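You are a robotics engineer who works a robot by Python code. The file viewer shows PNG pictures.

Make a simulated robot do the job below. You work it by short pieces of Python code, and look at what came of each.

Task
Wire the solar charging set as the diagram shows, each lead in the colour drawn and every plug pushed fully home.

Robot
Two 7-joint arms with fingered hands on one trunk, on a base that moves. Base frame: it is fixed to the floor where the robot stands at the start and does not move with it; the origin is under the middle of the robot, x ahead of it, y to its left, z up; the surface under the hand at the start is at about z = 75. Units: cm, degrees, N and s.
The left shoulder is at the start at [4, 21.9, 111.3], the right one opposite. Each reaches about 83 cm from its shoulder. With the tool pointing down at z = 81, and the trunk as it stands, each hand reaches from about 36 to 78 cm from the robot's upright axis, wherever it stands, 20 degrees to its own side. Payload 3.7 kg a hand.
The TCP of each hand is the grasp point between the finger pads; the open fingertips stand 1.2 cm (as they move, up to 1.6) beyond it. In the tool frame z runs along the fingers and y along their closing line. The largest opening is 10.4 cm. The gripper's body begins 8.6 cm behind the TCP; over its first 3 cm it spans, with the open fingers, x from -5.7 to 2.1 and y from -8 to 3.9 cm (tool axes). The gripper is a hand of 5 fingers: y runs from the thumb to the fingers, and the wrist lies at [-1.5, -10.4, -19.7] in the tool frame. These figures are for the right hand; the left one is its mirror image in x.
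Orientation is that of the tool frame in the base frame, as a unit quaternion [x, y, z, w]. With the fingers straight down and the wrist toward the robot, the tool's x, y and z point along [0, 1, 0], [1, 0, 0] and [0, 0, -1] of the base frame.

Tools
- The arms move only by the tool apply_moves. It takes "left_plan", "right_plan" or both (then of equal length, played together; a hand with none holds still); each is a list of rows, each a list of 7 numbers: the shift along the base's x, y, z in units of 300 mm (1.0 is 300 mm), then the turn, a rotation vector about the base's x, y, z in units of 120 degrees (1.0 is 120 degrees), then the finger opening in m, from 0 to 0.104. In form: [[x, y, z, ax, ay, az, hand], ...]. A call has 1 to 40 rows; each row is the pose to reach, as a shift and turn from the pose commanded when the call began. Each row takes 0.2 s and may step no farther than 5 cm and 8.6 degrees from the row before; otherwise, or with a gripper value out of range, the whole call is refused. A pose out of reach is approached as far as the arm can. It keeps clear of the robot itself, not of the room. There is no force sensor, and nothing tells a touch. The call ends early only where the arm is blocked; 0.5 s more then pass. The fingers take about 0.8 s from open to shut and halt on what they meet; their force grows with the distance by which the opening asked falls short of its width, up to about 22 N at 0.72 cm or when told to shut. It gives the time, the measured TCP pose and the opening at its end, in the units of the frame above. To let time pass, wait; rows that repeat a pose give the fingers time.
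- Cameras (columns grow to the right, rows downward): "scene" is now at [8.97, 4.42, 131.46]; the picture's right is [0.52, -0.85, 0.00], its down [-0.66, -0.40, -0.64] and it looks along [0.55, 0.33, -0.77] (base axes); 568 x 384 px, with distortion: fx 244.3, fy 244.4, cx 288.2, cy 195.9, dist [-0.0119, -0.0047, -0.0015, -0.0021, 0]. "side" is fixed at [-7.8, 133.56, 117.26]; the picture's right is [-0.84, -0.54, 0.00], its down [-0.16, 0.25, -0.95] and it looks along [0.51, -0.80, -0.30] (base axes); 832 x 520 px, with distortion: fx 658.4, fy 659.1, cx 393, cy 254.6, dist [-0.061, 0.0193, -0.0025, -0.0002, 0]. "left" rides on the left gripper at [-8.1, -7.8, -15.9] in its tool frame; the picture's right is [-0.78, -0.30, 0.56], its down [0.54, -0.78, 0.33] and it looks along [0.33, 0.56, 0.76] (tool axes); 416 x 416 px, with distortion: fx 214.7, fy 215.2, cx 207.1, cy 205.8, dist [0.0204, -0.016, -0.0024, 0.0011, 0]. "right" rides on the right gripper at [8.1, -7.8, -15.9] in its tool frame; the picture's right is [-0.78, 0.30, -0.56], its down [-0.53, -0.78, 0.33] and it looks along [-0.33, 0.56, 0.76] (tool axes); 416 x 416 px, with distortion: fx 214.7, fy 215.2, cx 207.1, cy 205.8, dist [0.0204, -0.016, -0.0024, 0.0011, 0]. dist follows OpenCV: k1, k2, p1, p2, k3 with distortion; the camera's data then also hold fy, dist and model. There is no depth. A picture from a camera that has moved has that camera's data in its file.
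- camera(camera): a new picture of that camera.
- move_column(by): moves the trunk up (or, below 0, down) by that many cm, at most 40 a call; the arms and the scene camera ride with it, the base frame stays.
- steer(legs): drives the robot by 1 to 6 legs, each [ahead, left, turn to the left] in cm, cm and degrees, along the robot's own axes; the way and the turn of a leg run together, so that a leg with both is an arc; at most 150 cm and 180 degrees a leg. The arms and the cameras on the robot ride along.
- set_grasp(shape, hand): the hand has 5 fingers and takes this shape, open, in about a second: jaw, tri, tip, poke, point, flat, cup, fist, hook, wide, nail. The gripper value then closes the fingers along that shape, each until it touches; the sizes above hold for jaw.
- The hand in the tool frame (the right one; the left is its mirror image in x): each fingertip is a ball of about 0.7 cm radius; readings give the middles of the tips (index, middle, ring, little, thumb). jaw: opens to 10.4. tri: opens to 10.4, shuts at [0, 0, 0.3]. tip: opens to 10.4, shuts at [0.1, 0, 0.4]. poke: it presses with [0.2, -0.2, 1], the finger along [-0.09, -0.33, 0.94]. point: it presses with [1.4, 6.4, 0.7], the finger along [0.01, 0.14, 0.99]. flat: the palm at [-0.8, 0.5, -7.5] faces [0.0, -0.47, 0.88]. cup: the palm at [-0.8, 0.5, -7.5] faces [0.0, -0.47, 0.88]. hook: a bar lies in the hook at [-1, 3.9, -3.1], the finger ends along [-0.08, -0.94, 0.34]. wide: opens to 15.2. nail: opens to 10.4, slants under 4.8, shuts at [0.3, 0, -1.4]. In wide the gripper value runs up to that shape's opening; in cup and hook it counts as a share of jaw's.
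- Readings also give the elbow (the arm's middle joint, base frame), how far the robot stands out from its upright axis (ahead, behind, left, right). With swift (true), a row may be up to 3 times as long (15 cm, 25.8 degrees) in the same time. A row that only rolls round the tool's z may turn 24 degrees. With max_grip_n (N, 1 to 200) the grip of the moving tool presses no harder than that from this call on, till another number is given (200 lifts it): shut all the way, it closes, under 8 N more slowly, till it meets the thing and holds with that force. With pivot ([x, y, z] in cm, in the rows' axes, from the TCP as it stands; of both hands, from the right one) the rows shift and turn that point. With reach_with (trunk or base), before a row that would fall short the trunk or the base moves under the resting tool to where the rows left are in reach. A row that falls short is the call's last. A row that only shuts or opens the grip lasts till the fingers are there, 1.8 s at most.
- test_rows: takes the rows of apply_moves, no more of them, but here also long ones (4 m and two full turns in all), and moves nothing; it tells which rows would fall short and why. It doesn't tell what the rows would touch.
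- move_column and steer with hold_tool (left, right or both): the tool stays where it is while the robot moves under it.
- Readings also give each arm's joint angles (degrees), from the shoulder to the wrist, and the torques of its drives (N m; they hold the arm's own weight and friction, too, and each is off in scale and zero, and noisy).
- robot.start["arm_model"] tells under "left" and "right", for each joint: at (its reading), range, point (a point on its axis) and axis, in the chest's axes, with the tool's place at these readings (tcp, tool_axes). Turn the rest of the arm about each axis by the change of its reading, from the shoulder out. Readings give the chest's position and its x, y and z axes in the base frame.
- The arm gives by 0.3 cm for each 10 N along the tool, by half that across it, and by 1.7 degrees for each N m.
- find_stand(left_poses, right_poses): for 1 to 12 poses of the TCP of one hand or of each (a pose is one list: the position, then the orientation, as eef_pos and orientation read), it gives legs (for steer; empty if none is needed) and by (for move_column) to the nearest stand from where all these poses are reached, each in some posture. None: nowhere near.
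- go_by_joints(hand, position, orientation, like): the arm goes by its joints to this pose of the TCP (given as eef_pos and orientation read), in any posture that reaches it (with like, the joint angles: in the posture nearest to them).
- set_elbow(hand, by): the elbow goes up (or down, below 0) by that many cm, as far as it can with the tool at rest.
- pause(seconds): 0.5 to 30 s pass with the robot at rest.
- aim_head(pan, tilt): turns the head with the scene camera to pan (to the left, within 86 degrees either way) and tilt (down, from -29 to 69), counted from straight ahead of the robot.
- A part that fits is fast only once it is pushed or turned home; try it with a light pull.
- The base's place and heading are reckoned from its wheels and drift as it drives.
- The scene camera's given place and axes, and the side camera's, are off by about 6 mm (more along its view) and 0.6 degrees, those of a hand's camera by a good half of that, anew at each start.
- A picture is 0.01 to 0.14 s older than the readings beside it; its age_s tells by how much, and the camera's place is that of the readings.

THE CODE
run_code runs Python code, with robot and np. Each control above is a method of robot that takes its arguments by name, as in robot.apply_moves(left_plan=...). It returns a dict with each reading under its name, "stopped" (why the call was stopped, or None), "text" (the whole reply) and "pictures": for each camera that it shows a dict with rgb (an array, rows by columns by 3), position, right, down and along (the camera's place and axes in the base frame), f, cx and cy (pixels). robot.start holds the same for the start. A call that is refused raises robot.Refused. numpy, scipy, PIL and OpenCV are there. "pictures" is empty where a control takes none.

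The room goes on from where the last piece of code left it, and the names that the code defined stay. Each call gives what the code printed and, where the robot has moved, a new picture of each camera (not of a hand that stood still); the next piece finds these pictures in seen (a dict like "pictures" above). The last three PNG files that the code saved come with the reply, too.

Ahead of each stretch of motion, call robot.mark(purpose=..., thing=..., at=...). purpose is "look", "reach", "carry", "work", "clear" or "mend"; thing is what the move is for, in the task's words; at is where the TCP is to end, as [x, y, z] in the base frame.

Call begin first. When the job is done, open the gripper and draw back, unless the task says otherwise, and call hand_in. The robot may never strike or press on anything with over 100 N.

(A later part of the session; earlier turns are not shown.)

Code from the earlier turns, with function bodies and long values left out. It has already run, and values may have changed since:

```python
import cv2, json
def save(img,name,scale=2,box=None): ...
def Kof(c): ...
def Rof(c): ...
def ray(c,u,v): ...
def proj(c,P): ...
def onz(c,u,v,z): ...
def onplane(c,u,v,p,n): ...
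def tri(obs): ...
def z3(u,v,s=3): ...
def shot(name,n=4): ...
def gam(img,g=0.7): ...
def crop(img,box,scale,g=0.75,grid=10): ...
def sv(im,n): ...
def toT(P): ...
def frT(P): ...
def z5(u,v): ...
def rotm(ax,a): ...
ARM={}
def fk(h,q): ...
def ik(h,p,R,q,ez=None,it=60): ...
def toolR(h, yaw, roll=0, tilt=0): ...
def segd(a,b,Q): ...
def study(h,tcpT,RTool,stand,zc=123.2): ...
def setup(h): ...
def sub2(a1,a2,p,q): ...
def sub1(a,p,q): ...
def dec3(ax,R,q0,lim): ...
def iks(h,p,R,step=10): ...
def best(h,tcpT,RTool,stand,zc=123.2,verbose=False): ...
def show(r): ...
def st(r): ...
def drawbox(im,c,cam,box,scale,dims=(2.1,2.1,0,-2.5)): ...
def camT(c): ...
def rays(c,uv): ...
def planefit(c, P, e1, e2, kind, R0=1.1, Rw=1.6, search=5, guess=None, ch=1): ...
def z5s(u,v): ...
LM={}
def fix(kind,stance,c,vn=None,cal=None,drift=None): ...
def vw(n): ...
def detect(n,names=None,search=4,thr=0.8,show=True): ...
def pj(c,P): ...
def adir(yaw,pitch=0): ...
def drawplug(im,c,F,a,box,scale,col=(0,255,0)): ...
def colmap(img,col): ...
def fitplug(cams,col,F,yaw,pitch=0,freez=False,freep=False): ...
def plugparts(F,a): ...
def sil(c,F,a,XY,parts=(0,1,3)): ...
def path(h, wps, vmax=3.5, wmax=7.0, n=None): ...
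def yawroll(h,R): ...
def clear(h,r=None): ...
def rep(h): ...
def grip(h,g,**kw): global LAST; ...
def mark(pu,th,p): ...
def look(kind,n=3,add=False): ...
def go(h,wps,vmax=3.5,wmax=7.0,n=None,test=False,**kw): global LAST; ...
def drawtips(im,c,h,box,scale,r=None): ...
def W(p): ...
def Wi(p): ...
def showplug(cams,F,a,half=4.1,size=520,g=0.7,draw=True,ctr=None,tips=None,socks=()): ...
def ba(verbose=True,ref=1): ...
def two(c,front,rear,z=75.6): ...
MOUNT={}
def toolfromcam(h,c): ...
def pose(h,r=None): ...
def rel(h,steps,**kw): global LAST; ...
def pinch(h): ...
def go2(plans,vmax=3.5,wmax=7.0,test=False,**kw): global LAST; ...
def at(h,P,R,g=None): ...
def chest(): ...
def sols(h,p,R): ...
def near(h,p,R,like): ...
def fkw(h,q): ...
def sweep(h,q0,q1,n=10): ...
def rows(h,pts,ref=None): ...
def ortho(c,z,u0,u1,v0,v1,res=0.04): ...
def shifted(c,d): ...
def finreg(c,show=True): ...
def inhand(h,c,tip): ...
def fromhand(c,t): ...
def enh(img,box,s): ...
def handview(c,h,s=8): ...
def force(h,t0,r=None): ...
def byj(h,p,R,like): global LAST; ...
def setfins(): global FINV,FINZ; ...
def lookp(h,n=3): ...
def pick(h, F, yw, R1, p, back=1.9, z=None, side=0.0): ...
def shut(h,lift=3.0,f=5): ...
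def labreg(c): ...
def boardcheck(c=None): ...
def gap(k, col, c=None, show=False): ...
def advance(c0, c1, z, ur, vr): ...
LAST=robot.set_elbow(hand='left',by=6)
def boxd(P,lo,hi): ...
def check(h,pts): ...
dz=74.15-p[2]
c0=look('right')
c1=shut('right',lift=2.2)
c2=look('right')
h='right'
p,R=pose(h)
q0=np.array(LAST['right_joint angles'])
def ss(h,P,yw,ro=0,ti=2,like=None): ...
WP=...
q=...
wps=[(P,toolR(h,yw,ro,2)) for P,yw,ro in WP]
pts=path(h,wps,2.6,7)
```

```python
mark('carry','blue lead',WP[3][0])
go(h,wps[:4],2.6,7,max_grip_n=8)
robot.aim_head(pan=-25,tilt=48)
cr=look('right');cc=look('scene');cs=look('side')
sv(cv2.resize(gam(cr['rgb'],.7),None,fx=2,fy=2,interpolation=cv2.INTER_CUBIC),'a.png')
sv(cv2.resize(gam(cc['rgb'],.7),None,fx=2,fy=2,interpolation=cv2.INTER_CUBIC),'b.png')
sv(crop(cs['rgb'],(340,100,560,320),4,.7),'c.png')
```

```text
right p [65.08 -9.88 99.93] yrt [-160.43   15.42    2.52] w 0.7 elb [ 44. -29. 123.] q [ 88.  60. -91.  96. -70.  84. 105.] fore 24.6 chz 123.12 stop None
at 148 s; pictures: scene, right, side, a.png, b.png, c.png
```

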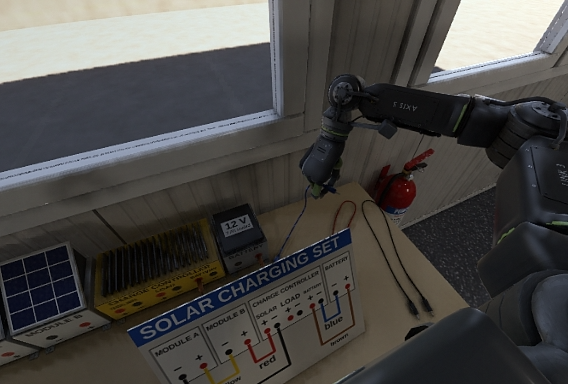

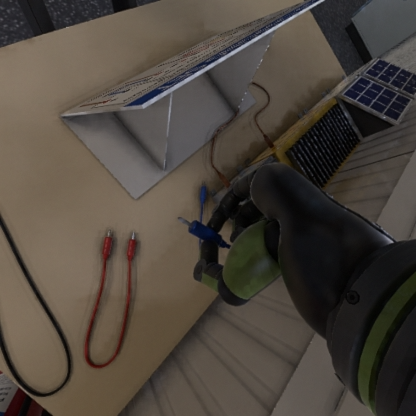

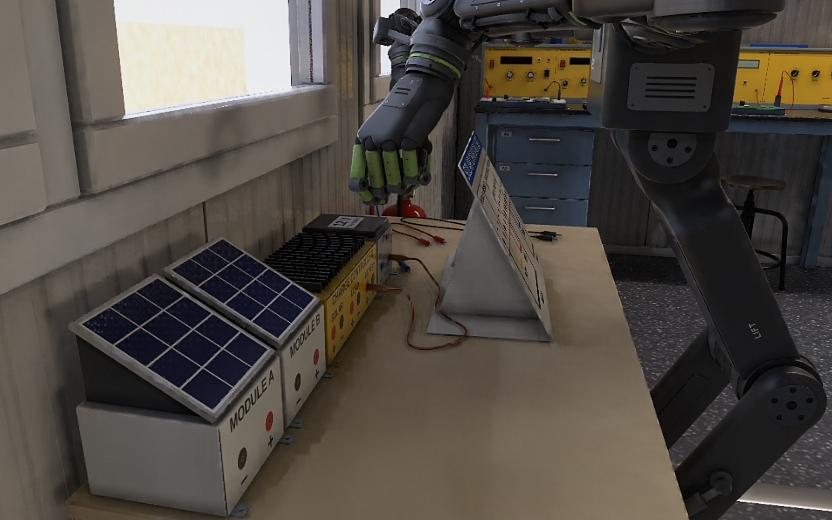

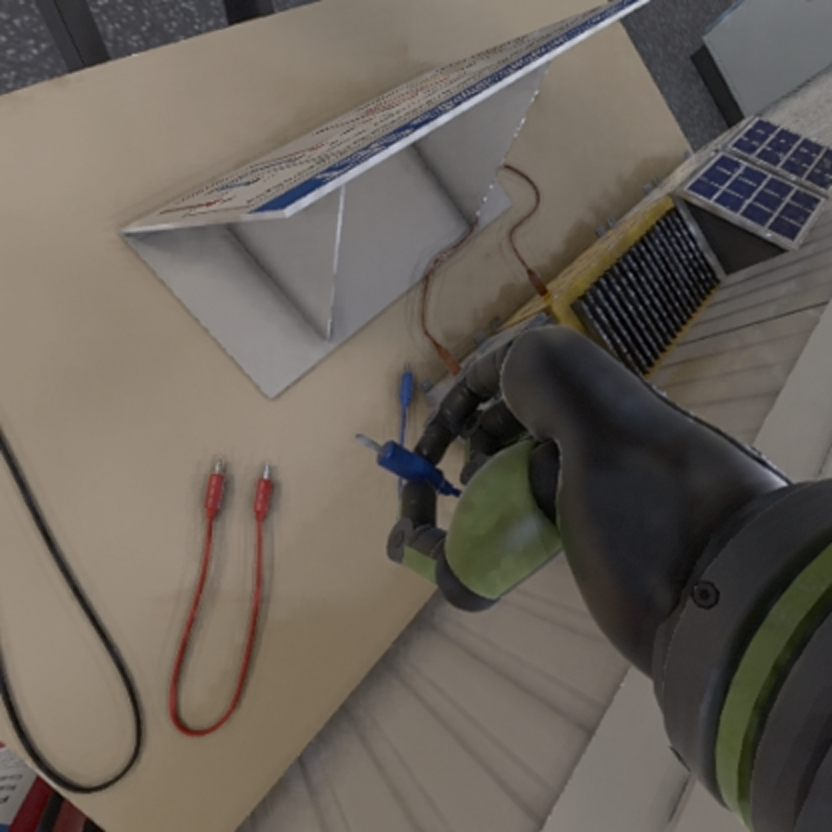

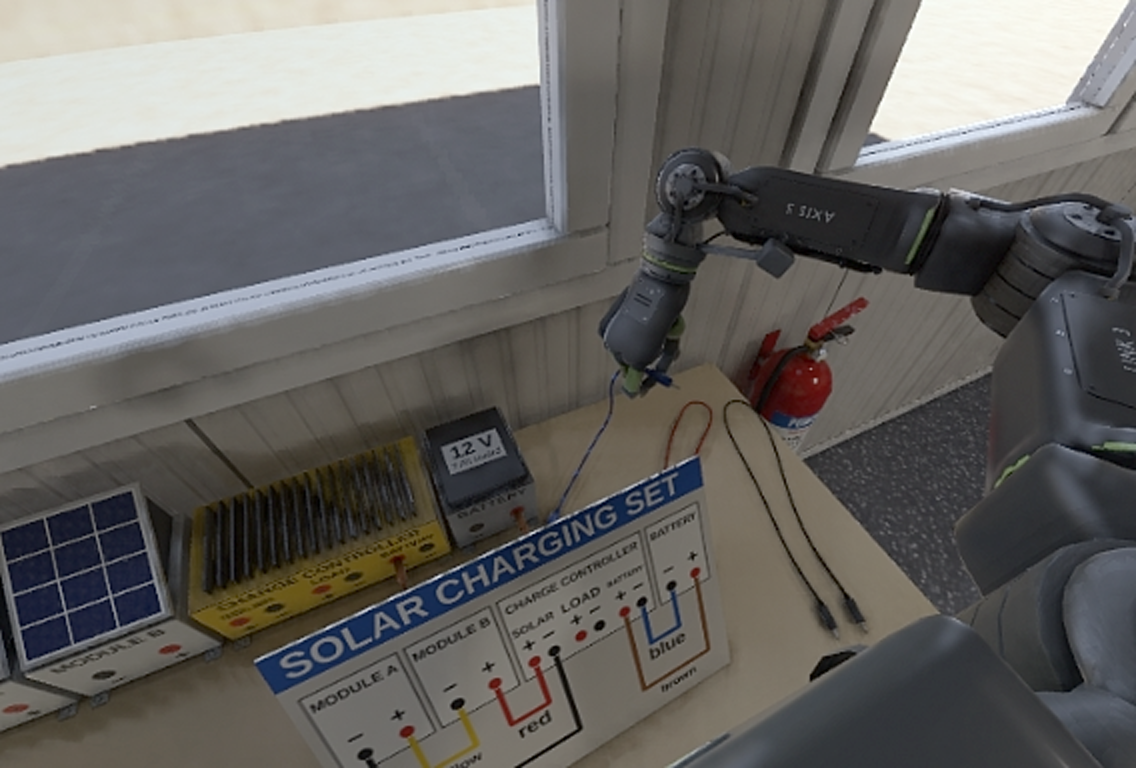

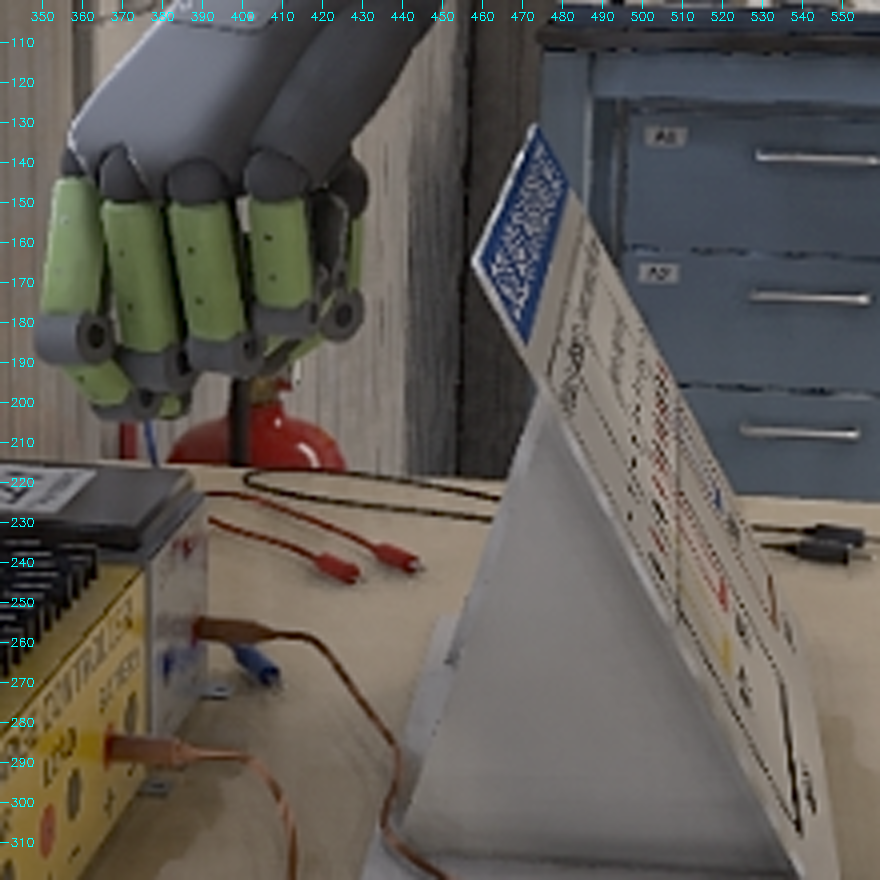

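```python
WP=[((65.5,-11,108),235,22),((66,-12.5,113),272,25)]
wps=[(P,toolR(h,yw,ro,2)) for P,yw,ro in WP]
mark('carry','blue lead',WP[-1][0])
go(h,wps,2.0,7)
cr=look('right',1);cc=look('scene',1);cs=look('side',1)
sv(cv2.resize(gam(cr['rgb'],.7),None,fx=2,fy=2,interpolation=cv2.INTER_CUBIC),'a.png')
sv(crop(cc['rgb'],(220,80,420,280),4,.7),'b.png')
sv(crop(cs['rgb'],(340,100,560,320),4,.7),'c.png')
```

```text
right p [ 66.02 -12.43 112.97] yrt [-89.    24.89   1.85] w 0.68 elb [ 44. -28. 130.] q [ 114.   57. -100.   98.  -69.  108.   42.] fore 33.3 chz 123.06 stop None
at 151 s; pictures: scene, right, side, a.png, b.png, c.png
```

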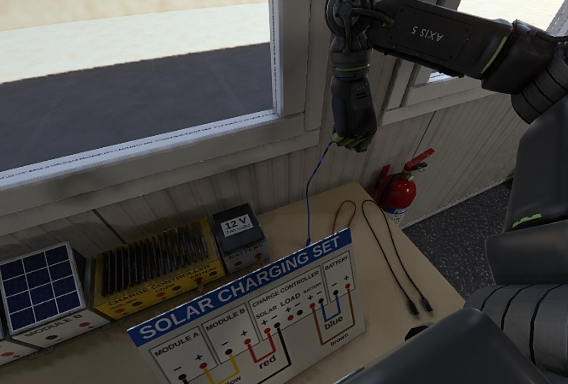

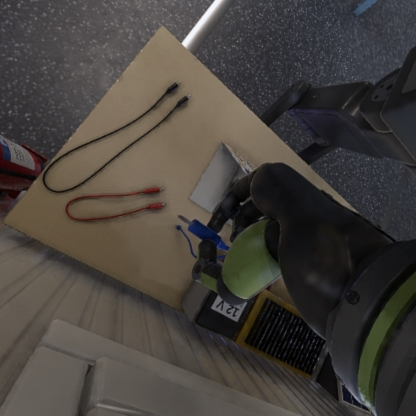

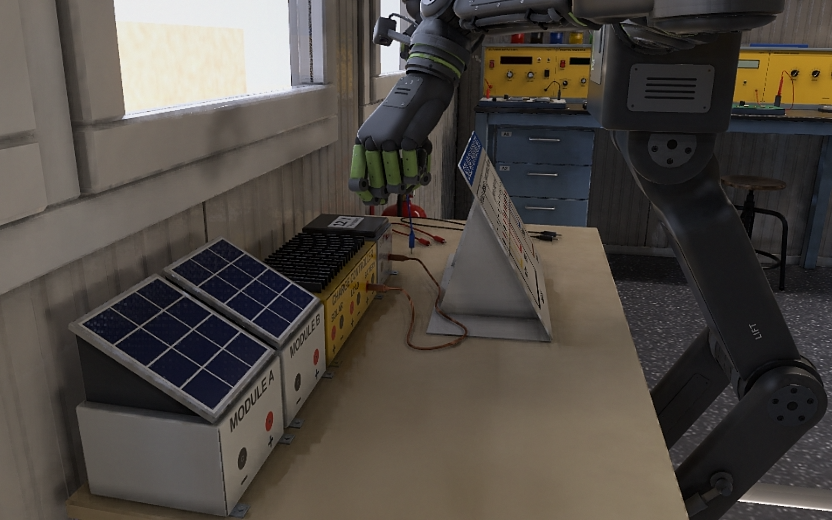

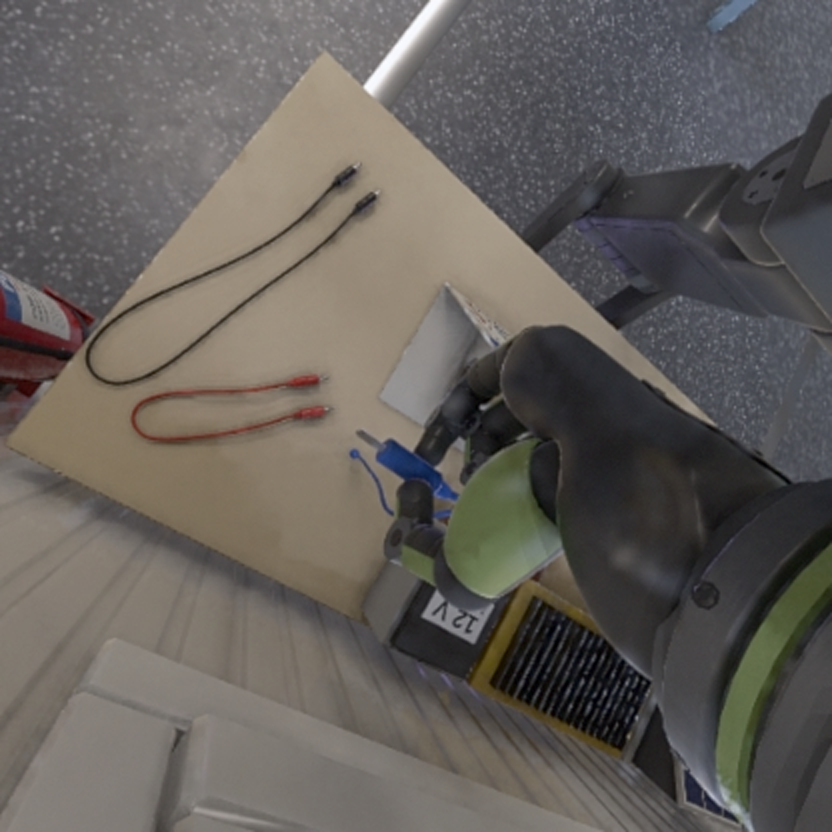

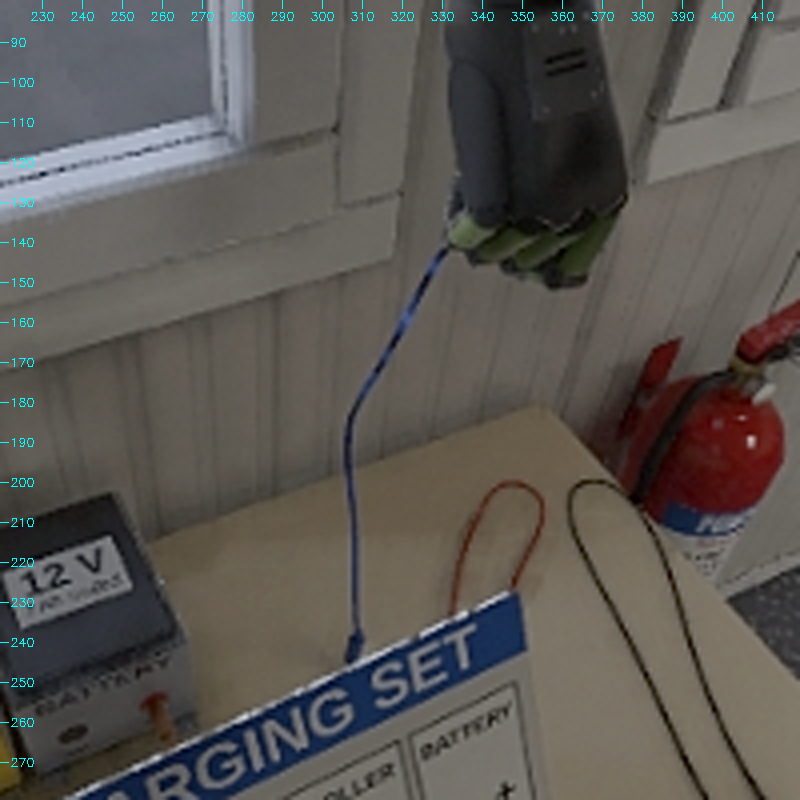

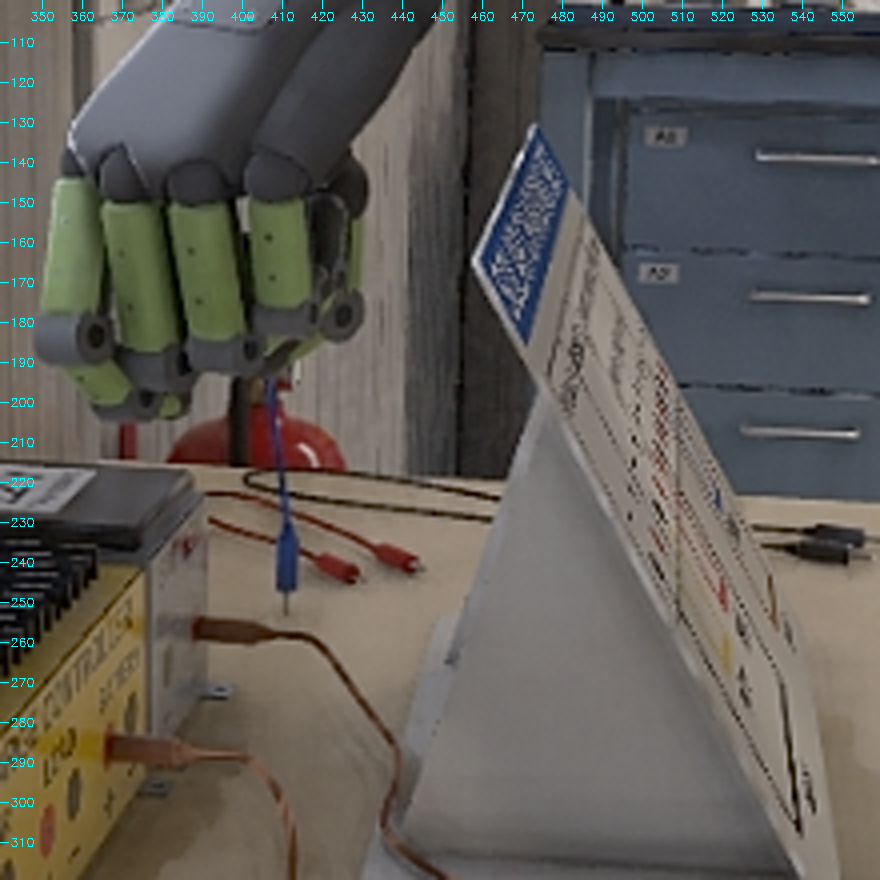

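```python
print(tri([(cs,411,241),(cr,177,227)]), tri([(cs,411,253),(cr,177,227)]))
print(LM['C-'],LM['C+'],LM['T-'],LM['T+'])
q=np.array(LAST['right_joint angles'])
for P,yw,ro in [((66.5,-14,112),290,25),((66,-11,107),310,25),((64.5,-3,102),330,25),((63,7,96),350,28),((62,18,88),360,30),((62,22.5,78),360,30),((64.8,22.5,77.7),360,30)]:
    r=ss(h,P,yw,ro,2,q)
    if r is not None: q=r
for ro in (20,25,30,35,40):
    R=toolR(h,0,ro,2);w=at(h,LM['C-']-[2.0,0,0],R);print(ro,end=' ');check(h,[w])
    S=sols(h,w[0],R);print([(int(s[1][2]),round(s[2],1),int(s[3])) for s in S if s[1][2]>108 and s[3]>3][:12])
```

```text
(array([65.1 , -6.59, 77.72]), array([0.12, 0.12])) (array([64.99, -5.98, 75.21]), array([0.15, 0.15]))
[66.75 22.06 78.91] [66.77 26.06 78.91] [66.72 14.9  78.94] [66.68  8.93 78.92]
[ 66. -14. 112.] 290 25 q [112.  59. -99.  99. -74. 110.  22.] elb [ 44. -29. 130.] fore 32.9 marg 5 wrist [ 67. -12. 134.] cam [ 69. -21. 130.]
[ 66 -11 107] 310 25 q [ 109.   58. -104.  106.  -80.  102.    8.] elb [ 44. -29. 129.] fore 29.0 marg 13 wrist [ 65.  -9. 129.] cam [ 71. -17. 125.]
[ 64.  -3. 102.] 330 25 q [ 101.   50. -102.  113.  -86.   96.    4.] elb [ 48. -26. 127.] fore 24.2 marg 19 wrist [ 63.  -1. 124.] cam [ 71.  -7. 120.]
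[63  7 96] 350 28 q [  93.   37. -103.  115.  -94.   88.   -1.] elb [ 53. -20. 124.] fore 18.8 marg 27 wrist [ 61.   7. 118.] cam [ 70.   5. 114.]
[62 18 88] 360 30 q [  81.   19. -104.  103. -104.   83.   -1.] elb [ 57. -11. 118.] fore 11.7 marg 32 wrist [ 60.  17. 110.] cam [ 70.  17. 106.]
[62. 22. 78.] 360 30 q [  69.    8. -108.   86. -113.   76.   -3.] elb [ 56.  -5. 111.] fore 6.9 marg 31 wrist [ 60.  22. 100.] cam [70. 21. 96.]
[65. 22. 78.] 360 30 q [  68.    7. -105.   79. -112.   76.   -9.] elb [ 56.  -5. 111.] fore 7.9 marg 30 wrist [ 63.  22. 100.] cam [72. 21. 96.]
20 1 {'battery': (0.1, 'kn1', 0), 'ctrl': (0.4, 'thMCP', 0), 'C+': (0.3, 'thtip', 0)}
[(111, np.float64(8.1), 22), (110, np.float64(7.5), 22), (109, np.float64(6.7), 23), (121, np.float64(9.7), 3), (120, np.float64(9.7), 6), (119, np.float64(9.7), 10), (118, np.float64(9.7), 13), (117, np.float64(9.6), 15), (116, np.float64(9.4), 16), (115, np.float64(9.2), 18), (114, np.float64(9.0), 19), (112, np.float64(8.6), 21)]
25 1 {'battery': (0.1, 'kn1', 0), 'ctrl': (0.4, 'thMCP', 0), 'C+': (0.6, 'thtip', 0)}
[(111, np.float64(8.3), 25), (110, np.float64(7.7), 26), (109, np.float64(6.9), 26), (121, np.float64(9.9), 6), (120, np.float64(9.8), 10), (119, np.float64(9.8), 13), (118, np.float64(9.7), 17), (117, np.float64(9.6), 19), (115, np.float64(9.4), 21), (114, np.float64(9.2), 23), (113, np.float64(8.8), 24)]
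30 1 {'battery': (0.1, 'kn1', 0), 'ctrl': (0.4, 'thMCP', 0), 'C+': (0.9, 'thtip', 0)}
[(112, np.float64(8.4), 28), (110, np.float64(7.8), 29), (109, np.float64(6.9), 30), (108, np.float64(5.9), 3), (108, np.float64(5.9), 30), (121, np.float64(9.9), 5), (120, np.float64(9.9), 9), (119, np.float64(9.8), 13), (118, np.float64(9.8), 16), (117, np.float64(9.6), 20), (116, np.float64(9.5), 24), (114, np.float64(9.2), 26)]
35 1 {'battery': (0.1, 'kn1', 0), 'ctrl': (0.4, 'thMCP', 0), 'C+': (1.1, 'thtip', 0)}
[(112, np.float64(8.3), 31), (110, np.float64(7.7), 32), (109, np.float64(6.9), 33), (108, np.float64(5.8), 3), (108, np.float64(5.8), 33), (122, np.float64(9.9), 4), (121, np.float64(9.9), 8), (120, np.float64(9.8), 12), (119, np.float64(9.7), 16), (117, np.float64(9.6), 20), (116, np.float64(9.4), 24), (115, np.float64(9.2), 28)]
40 1 {'battery': (0.1, 'kn1', 0), 'ctrl': (0.4, 'thMCP', 0), 'C+': (1.4, 'thtip', 0)}
[(112, np.float64(8.2), 34), (110, np.float64(7.5), 35), (109, np.float64(6.6), 36), (108, np.float64(5.6), 4), (108, np.float64(5.6), 36), (122, np.float64(9.8), 4), (121, np.float64(9.8), 7), (120, np.float64(9.8), 11), (119, np.float64(9.7), 15), (117, np.float64(9.5), 19), (116, np.float64(9.3), 23), (115, np.float64(9.1), 27)]
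at 151 s; pictures: none, as the robot has not moved
```

```python
Ri=toolR(h,0,35,2)
WP=[((66.5,-14.5,113.2),290,25),((67.5,-12,108),305,25),((66.5,-4,103),325,27),((64,7,97),348,31),((62,18,89),360,35)]
wps=[(P,toolR(h,yw,ro,2)) for P,yw,ro in WP]+[at(h,LM['C-']+[-5.0,0,3],Ri),at(h,LM['C-']+[-4.8,0,0.3],Ri)]
pts=path(h,wps,2.4,7);check(h,pts)
mark('carry','blue lead plug to controller BATTERY-',wps[-1][0])
go(h,wps,2.4,7)
cr,p,R=lookp('right');cs=look('side')
sv(cv2.resize(gam(cr['rgb'],.7),None,fx=2,fy=2,interpolation=cv2.INTER_CUBIC),'a.png')
sv(handview(cr,h),'b.png')
sv(crop(cs['rgb'],(350,220,460,320),8,.7),'c.png')
```

```text
27 {'board': (2.9, 'wrist', 24), 'battery': (2.9, 'kn1', 26), 'ctrl': (3.2, 'thMCP', 26), 'C+': (1.7, 'thtip', 26)}
right p [61.82 22.98 78.04] yrt [-1.16 35.26  1.51] w 0.69 elb [ 56.  -6. 113.] q [  73.   10. -113.   90. -110.   67.   -1.] fore 7.1 chz 122.85 stop None
at 157 s; pictures: scene, right, side, a.png, b.png, c.png
```

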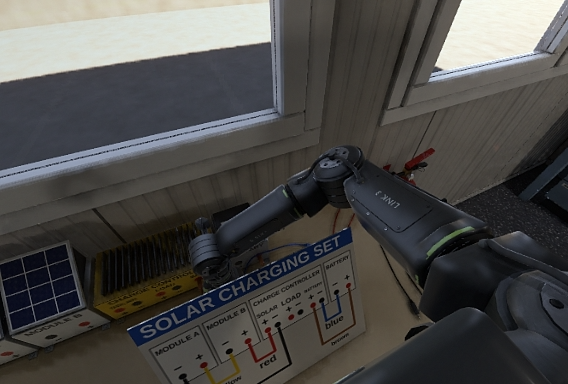

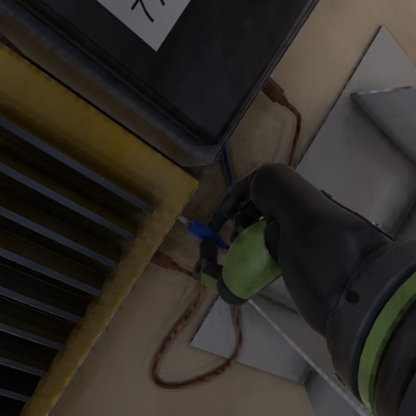

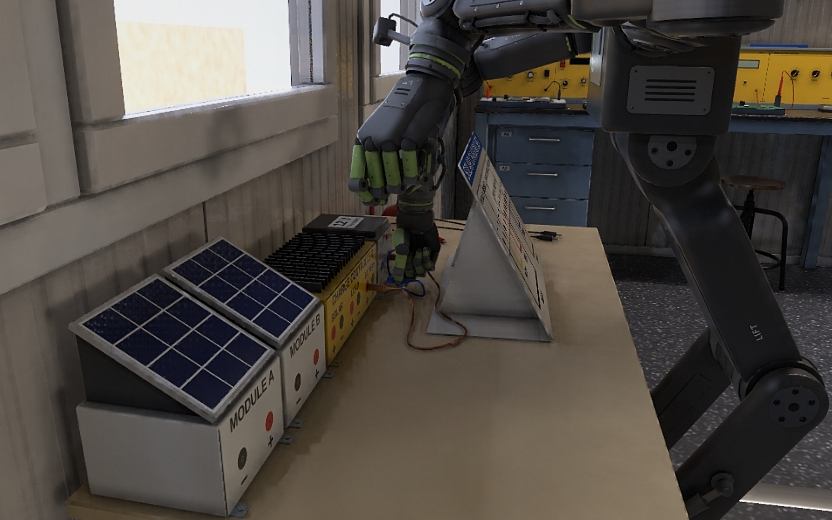

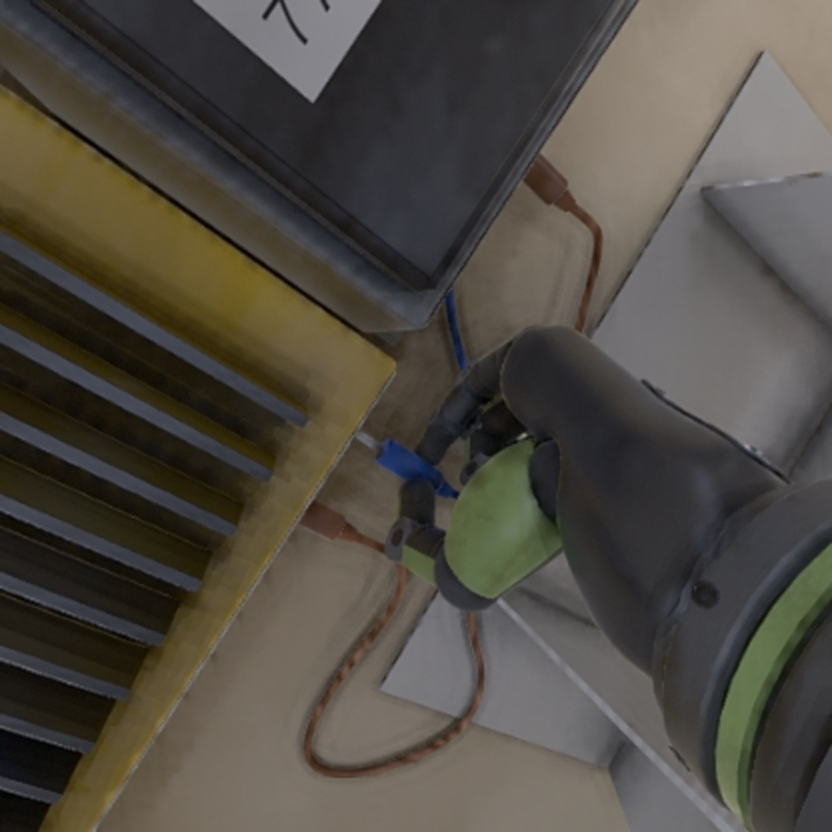

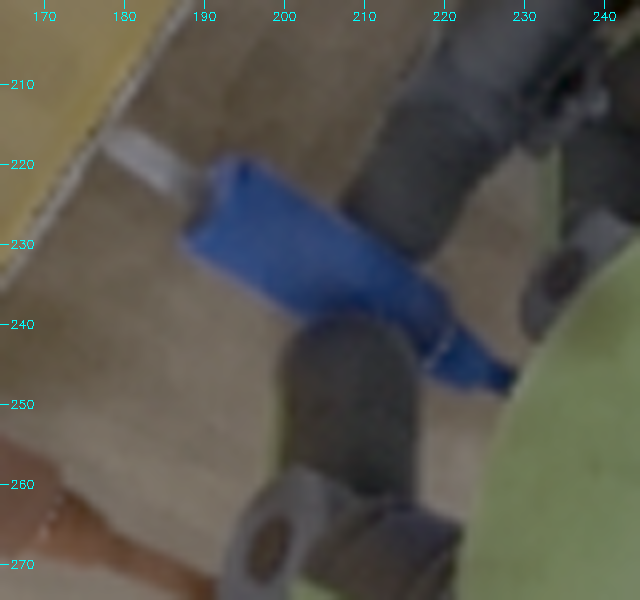

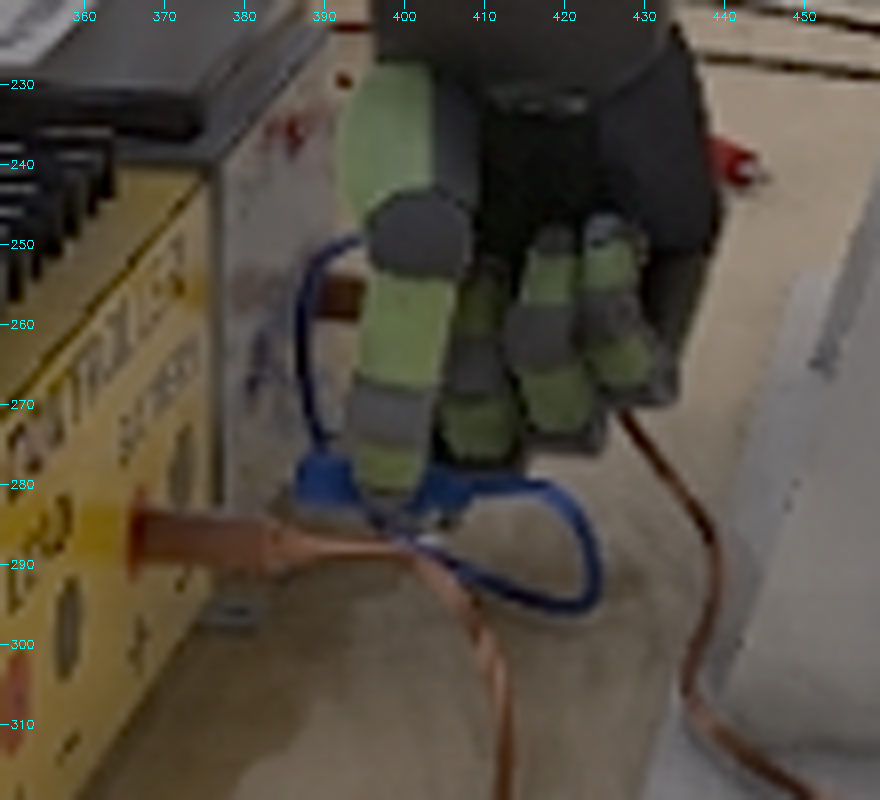

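```python
cr,p,R=lookp('right',6);cs=look('side',10)
d=finreg(cr);crs=shifted(cr,d)
sv(enh(cs['rgb'],(362,262,422,298),18),'a.png')
sv(enh(cr['rgb'],(170,205,235,255),14),'b.png')
print(pj(cs,np.array([LM['C-'],LM['C+']])))
print(tri([(crs,190.5,224.3),(cs,386.8,279.3)]),tri([(crs,177.5,216.3),(cs,379,279)]))
print(p+R@pinch(h))
```

```text
fins 5 of 5 dv -0.24 dz 0.053 rms 0.004
[[372.23 278.61]
 [366.68 286.3 ]]
(array([64.07, 22.16, 79.03]), array([0.07, 0.07])) (array([65.42, 22.16, 78.99]), array([0.11, 0.11]))
[62.05 22.06 79.18]
at 157 s; pictures: a.png, b.png
```

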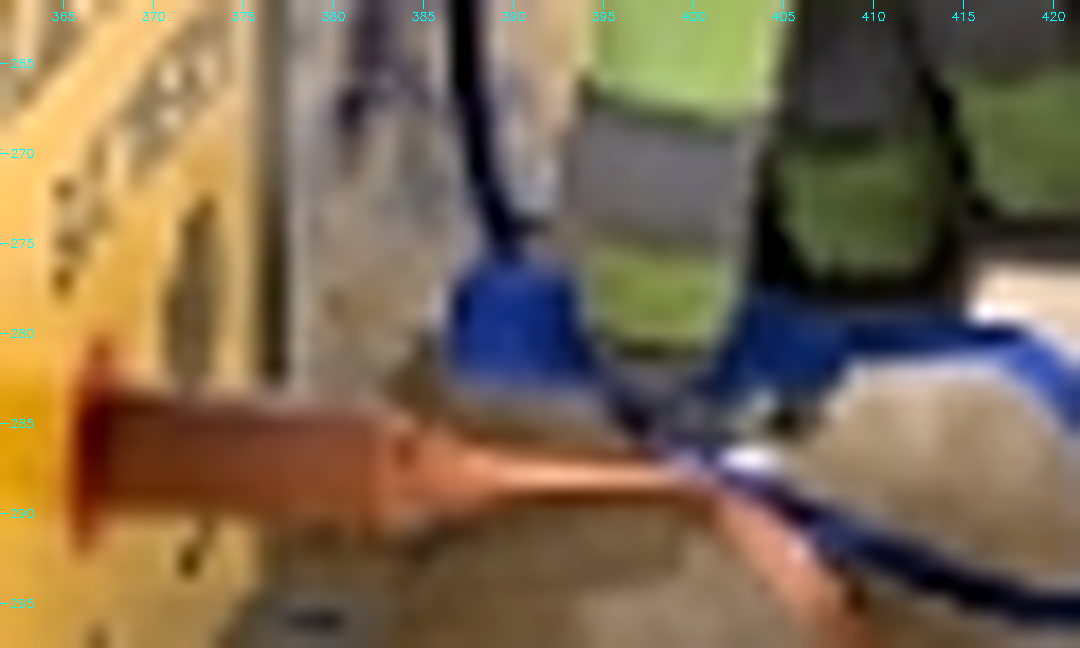

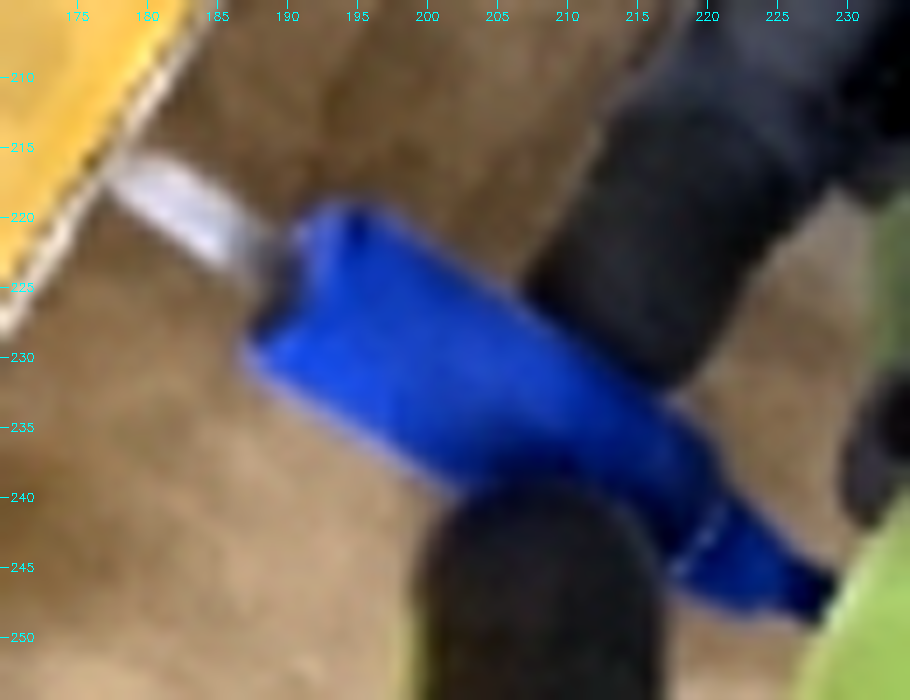

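```python
box=(145,205,235,285);s=10
im=enh(cr['rgb'],box,s)
drawplug(im,crs,LM['C+'],adir(0),box,s)
Fb=onz(crs,190.8,224.6,78.98);Tb=onz(crs,177.8,216.6,78.98);Rb_=onz(crs,226.5,246.7,78.98);print(Fb,Tb,Rb_)
drawplug(im,crs,Fb,adir(0),box,s)
sv(im,'a.png')
```

```text
[63.95 22.16 78.98] [65.27 22.15 78.98] [59.99 22.21 78.98]
at 157 s; pictures: a.png
```

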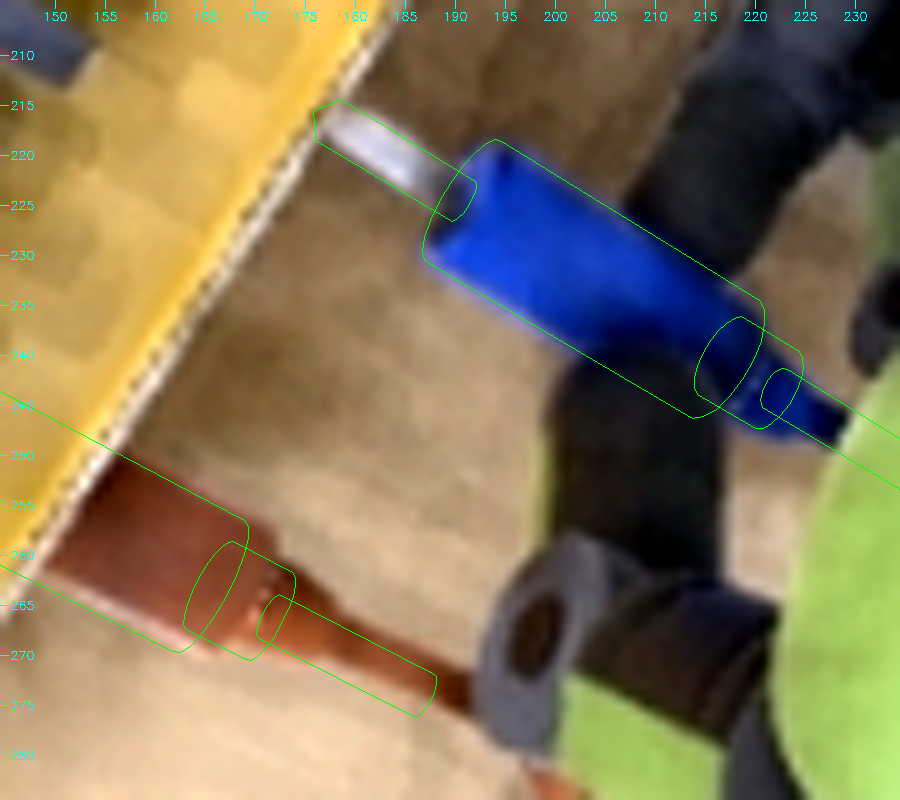

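```python
mark('work','blue plug into controller BATTERY-',p+[2.6,-.13,-.05])
rel(h,[(0.4,-.13,-.05),(0.8,-.13,-.05)]);T0=np.array(LAST['right_joint torques'])
c1,p1,R1=lookp(h,4);s1=look('side',6);c1s=shifted(c1,finreg(c1));print(onz(c1s,190.8,224.6,78.93))
rel(h,[(0.5,0,0),(1.05,0,0)]);print('F',force(h,T0))
c2,p2,R2=lookp(h,4);s2=look('side',6);c2s=shifted(c2,finreg(c2));print(onz(c2s,190.8,224.6,78.93))
sv(np.hstack([enh(s['rgb'],(362,262,412,298),14) for s in (s1,s2)]),'a.png')
sv(np.hstack([handview(c,h) for c in (c1,c2)]),'b.png')
print('gap',gap('C-','blue',s2))
```

```text
right p [62.48 23.02 78.15] yrt [-1.19 35.34  1.46] w 0.69 elb [ 56.  -6. 113.] q [  73.   10. -112.   88. -109.   66.   -2.] fore 7.6 chz 122.85 stop None
   tips [0.46, 0.92, -1.39] [0.3, -1.3, -1.52] tq [13.09, 0.5, 7.0, 1.4, -0.06, 0.13, -0.23] t 157.8
fins 5 of 5 dv -0.471 dz -0.013 rms 0.004
[64.59 21.97 78.93]
right p [63.52 22.85 77.98] yrt [-1.09 35.38  1.44] w 0.69 elb [ 57.  -6. 113.] q [  73.   10. -112.   86. -108.   66.   -4.] fore 8.3 chz 122.77 stop None
   tips [0.46, 0.92, -1.39] [0.3, -1.3, -1.52] tq [13.98, 0.28, 7.44, 0.08, -0.76, 0.0, -0.14] t 158.7
F [ 3.65  1.15 -1.62]
fins 5 of 5 dv -0.276 dz 0.119 rms 0.003
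[65.65 22.   78.93]
gap 0.72
at 159 s; pictures: scene, right, side, a.png, b.png
```

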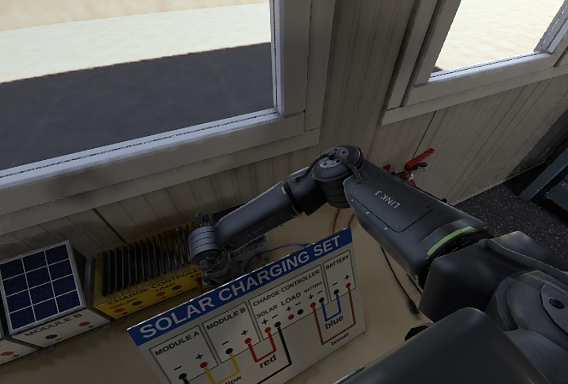

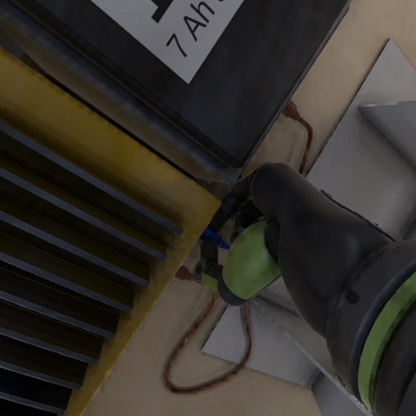

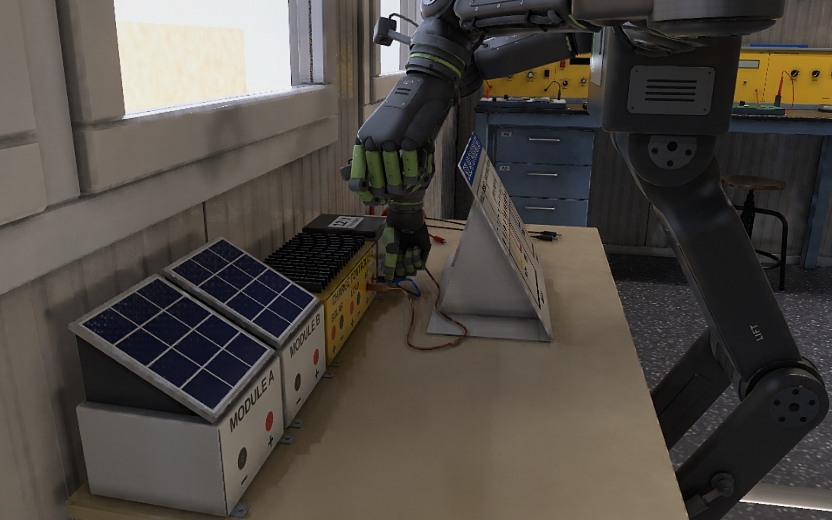

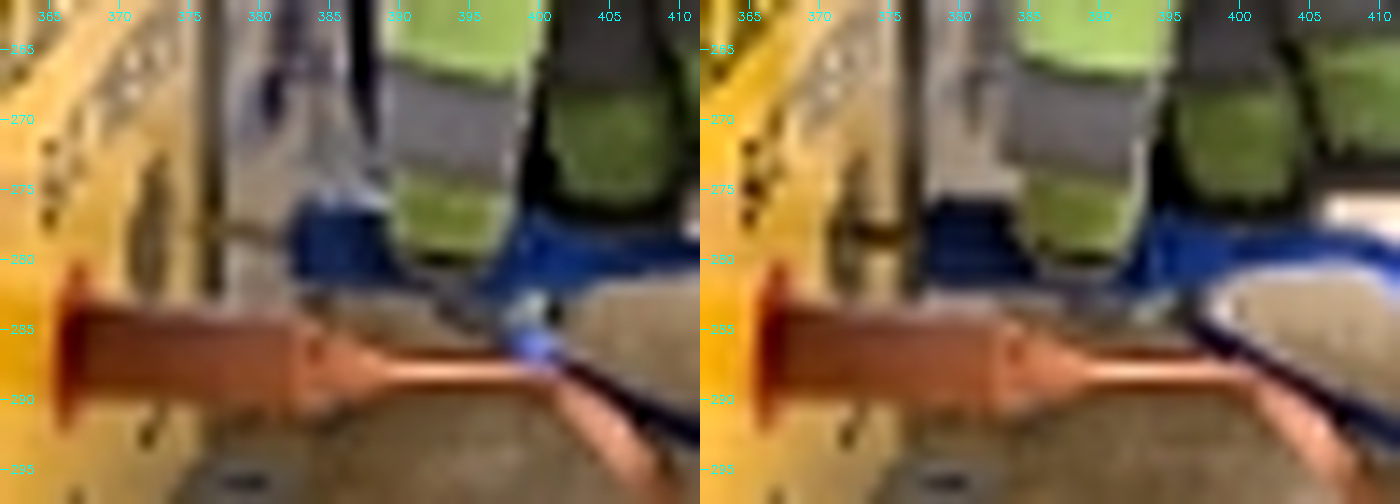

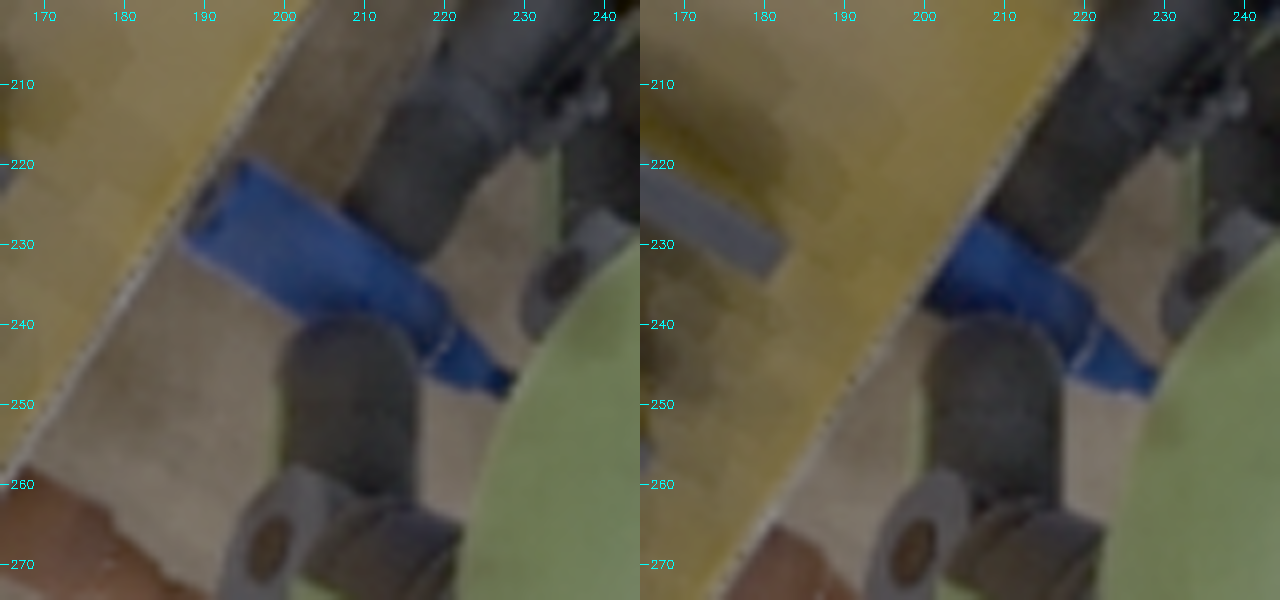

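```python
rel(h,[(0.4,0,0),(0.8,0,0)]);print('F',force(h,T0))
c3=look(h,3);s3=look('side',6);print('gap',gap('C-','blue',s3))
sv(np.hstack([enh(s['rgb'],(362,262,412,298),14) for s in (s2,s3)]),'a.png')
sv(np.hstack([handview(c,h) for c in (c2,c3)]),'b.png')
```

```text
right p [64.01 22.9  78.05] yrt [-1.06 35.24  1.42] w 0.68 elb [ 56.  -6. 113.] q [  73.   10. -112.   85. -107.   66.   -6.] fore 8.5 chz 122.77 stop None
   tips [0.35, 0.99, -1.37] [0.15, -1.23, -1.5] tq [16.28, 0.69, 8.04, -1.11, -1.22, -0.13, -0.1] t 159.4
F [6.67 1.03 0.16]
gap 0.6
at 159 s; pictures: scene, right, side, a.png, b.png
```

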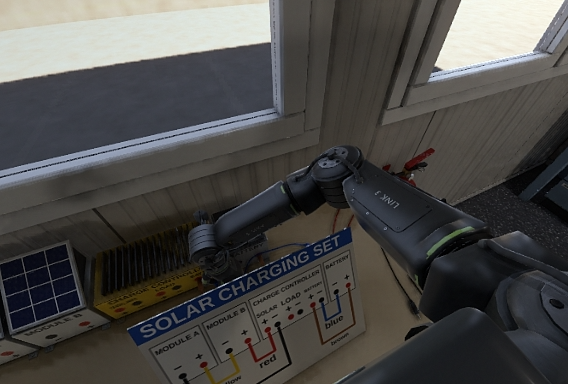

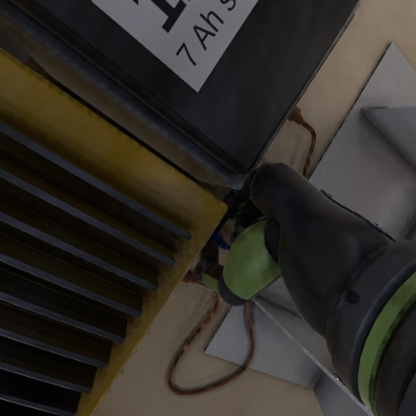

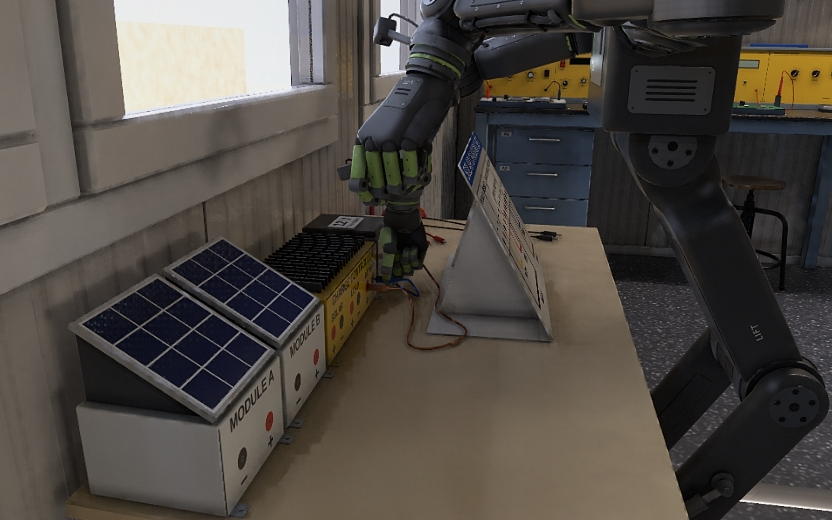

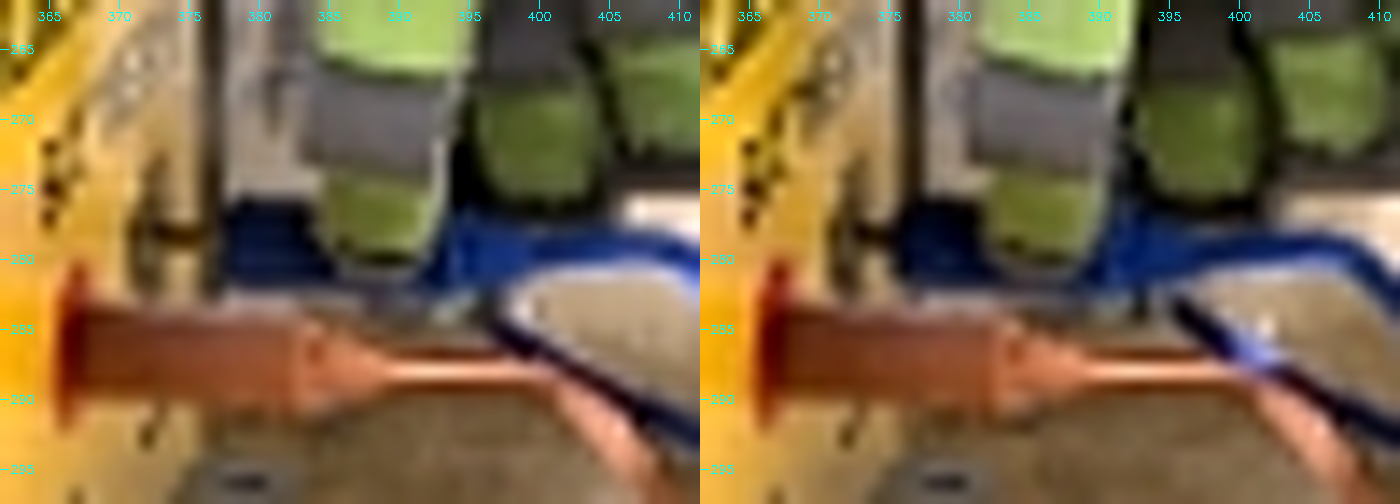

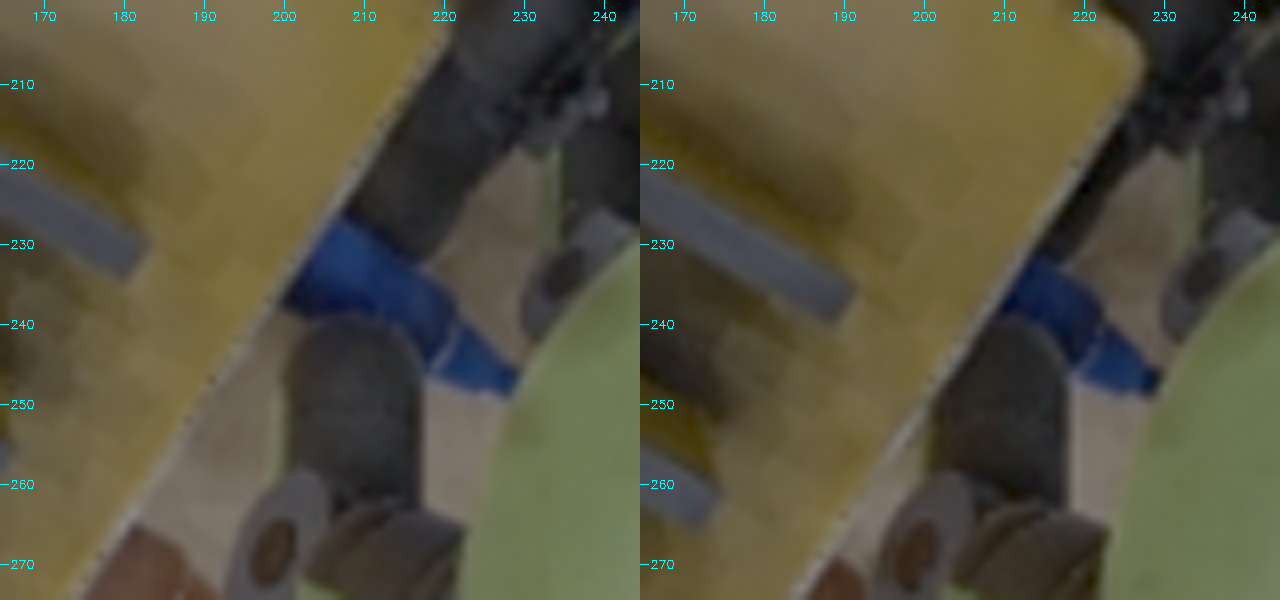

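```python
rel(h,[(-0.4,0,0),(-0.4,0,0,2.0),(-1.2,0,0,2.0),(-1.9,0,0,2.0)],max_grip_n=5)
c4=look(h,3);s4=look('side',6);print('gap',gap('C-','blue',s4))
sv(np.hstack([enh(s['rgb'],(362,262,412,298),14) for s in (s3,s4)]),'a.png')
sv(np.hstack([handview(c,h) for c in (c3,c4)]),'b.png')
```

```text
right p [62.51 22.95 78.15] yrt [-1.23 35.24  1.6 ] w 2.09 elb [ 56.  -7. 113.] q [  73.   10. -112.   88. -109.   67.   -2.] fore 7.5 chz 122.93 stop None
   tips [0.2, 1.81, -1.42] [0.27, -1.81, -1.49] tq [12.23, -0.69, 6.83, 1.92, -0.09, 0.21, -0.17] t 161.4
gap 0.58
at 161 s; pictures: scene, right, side, a.png, b.png
```

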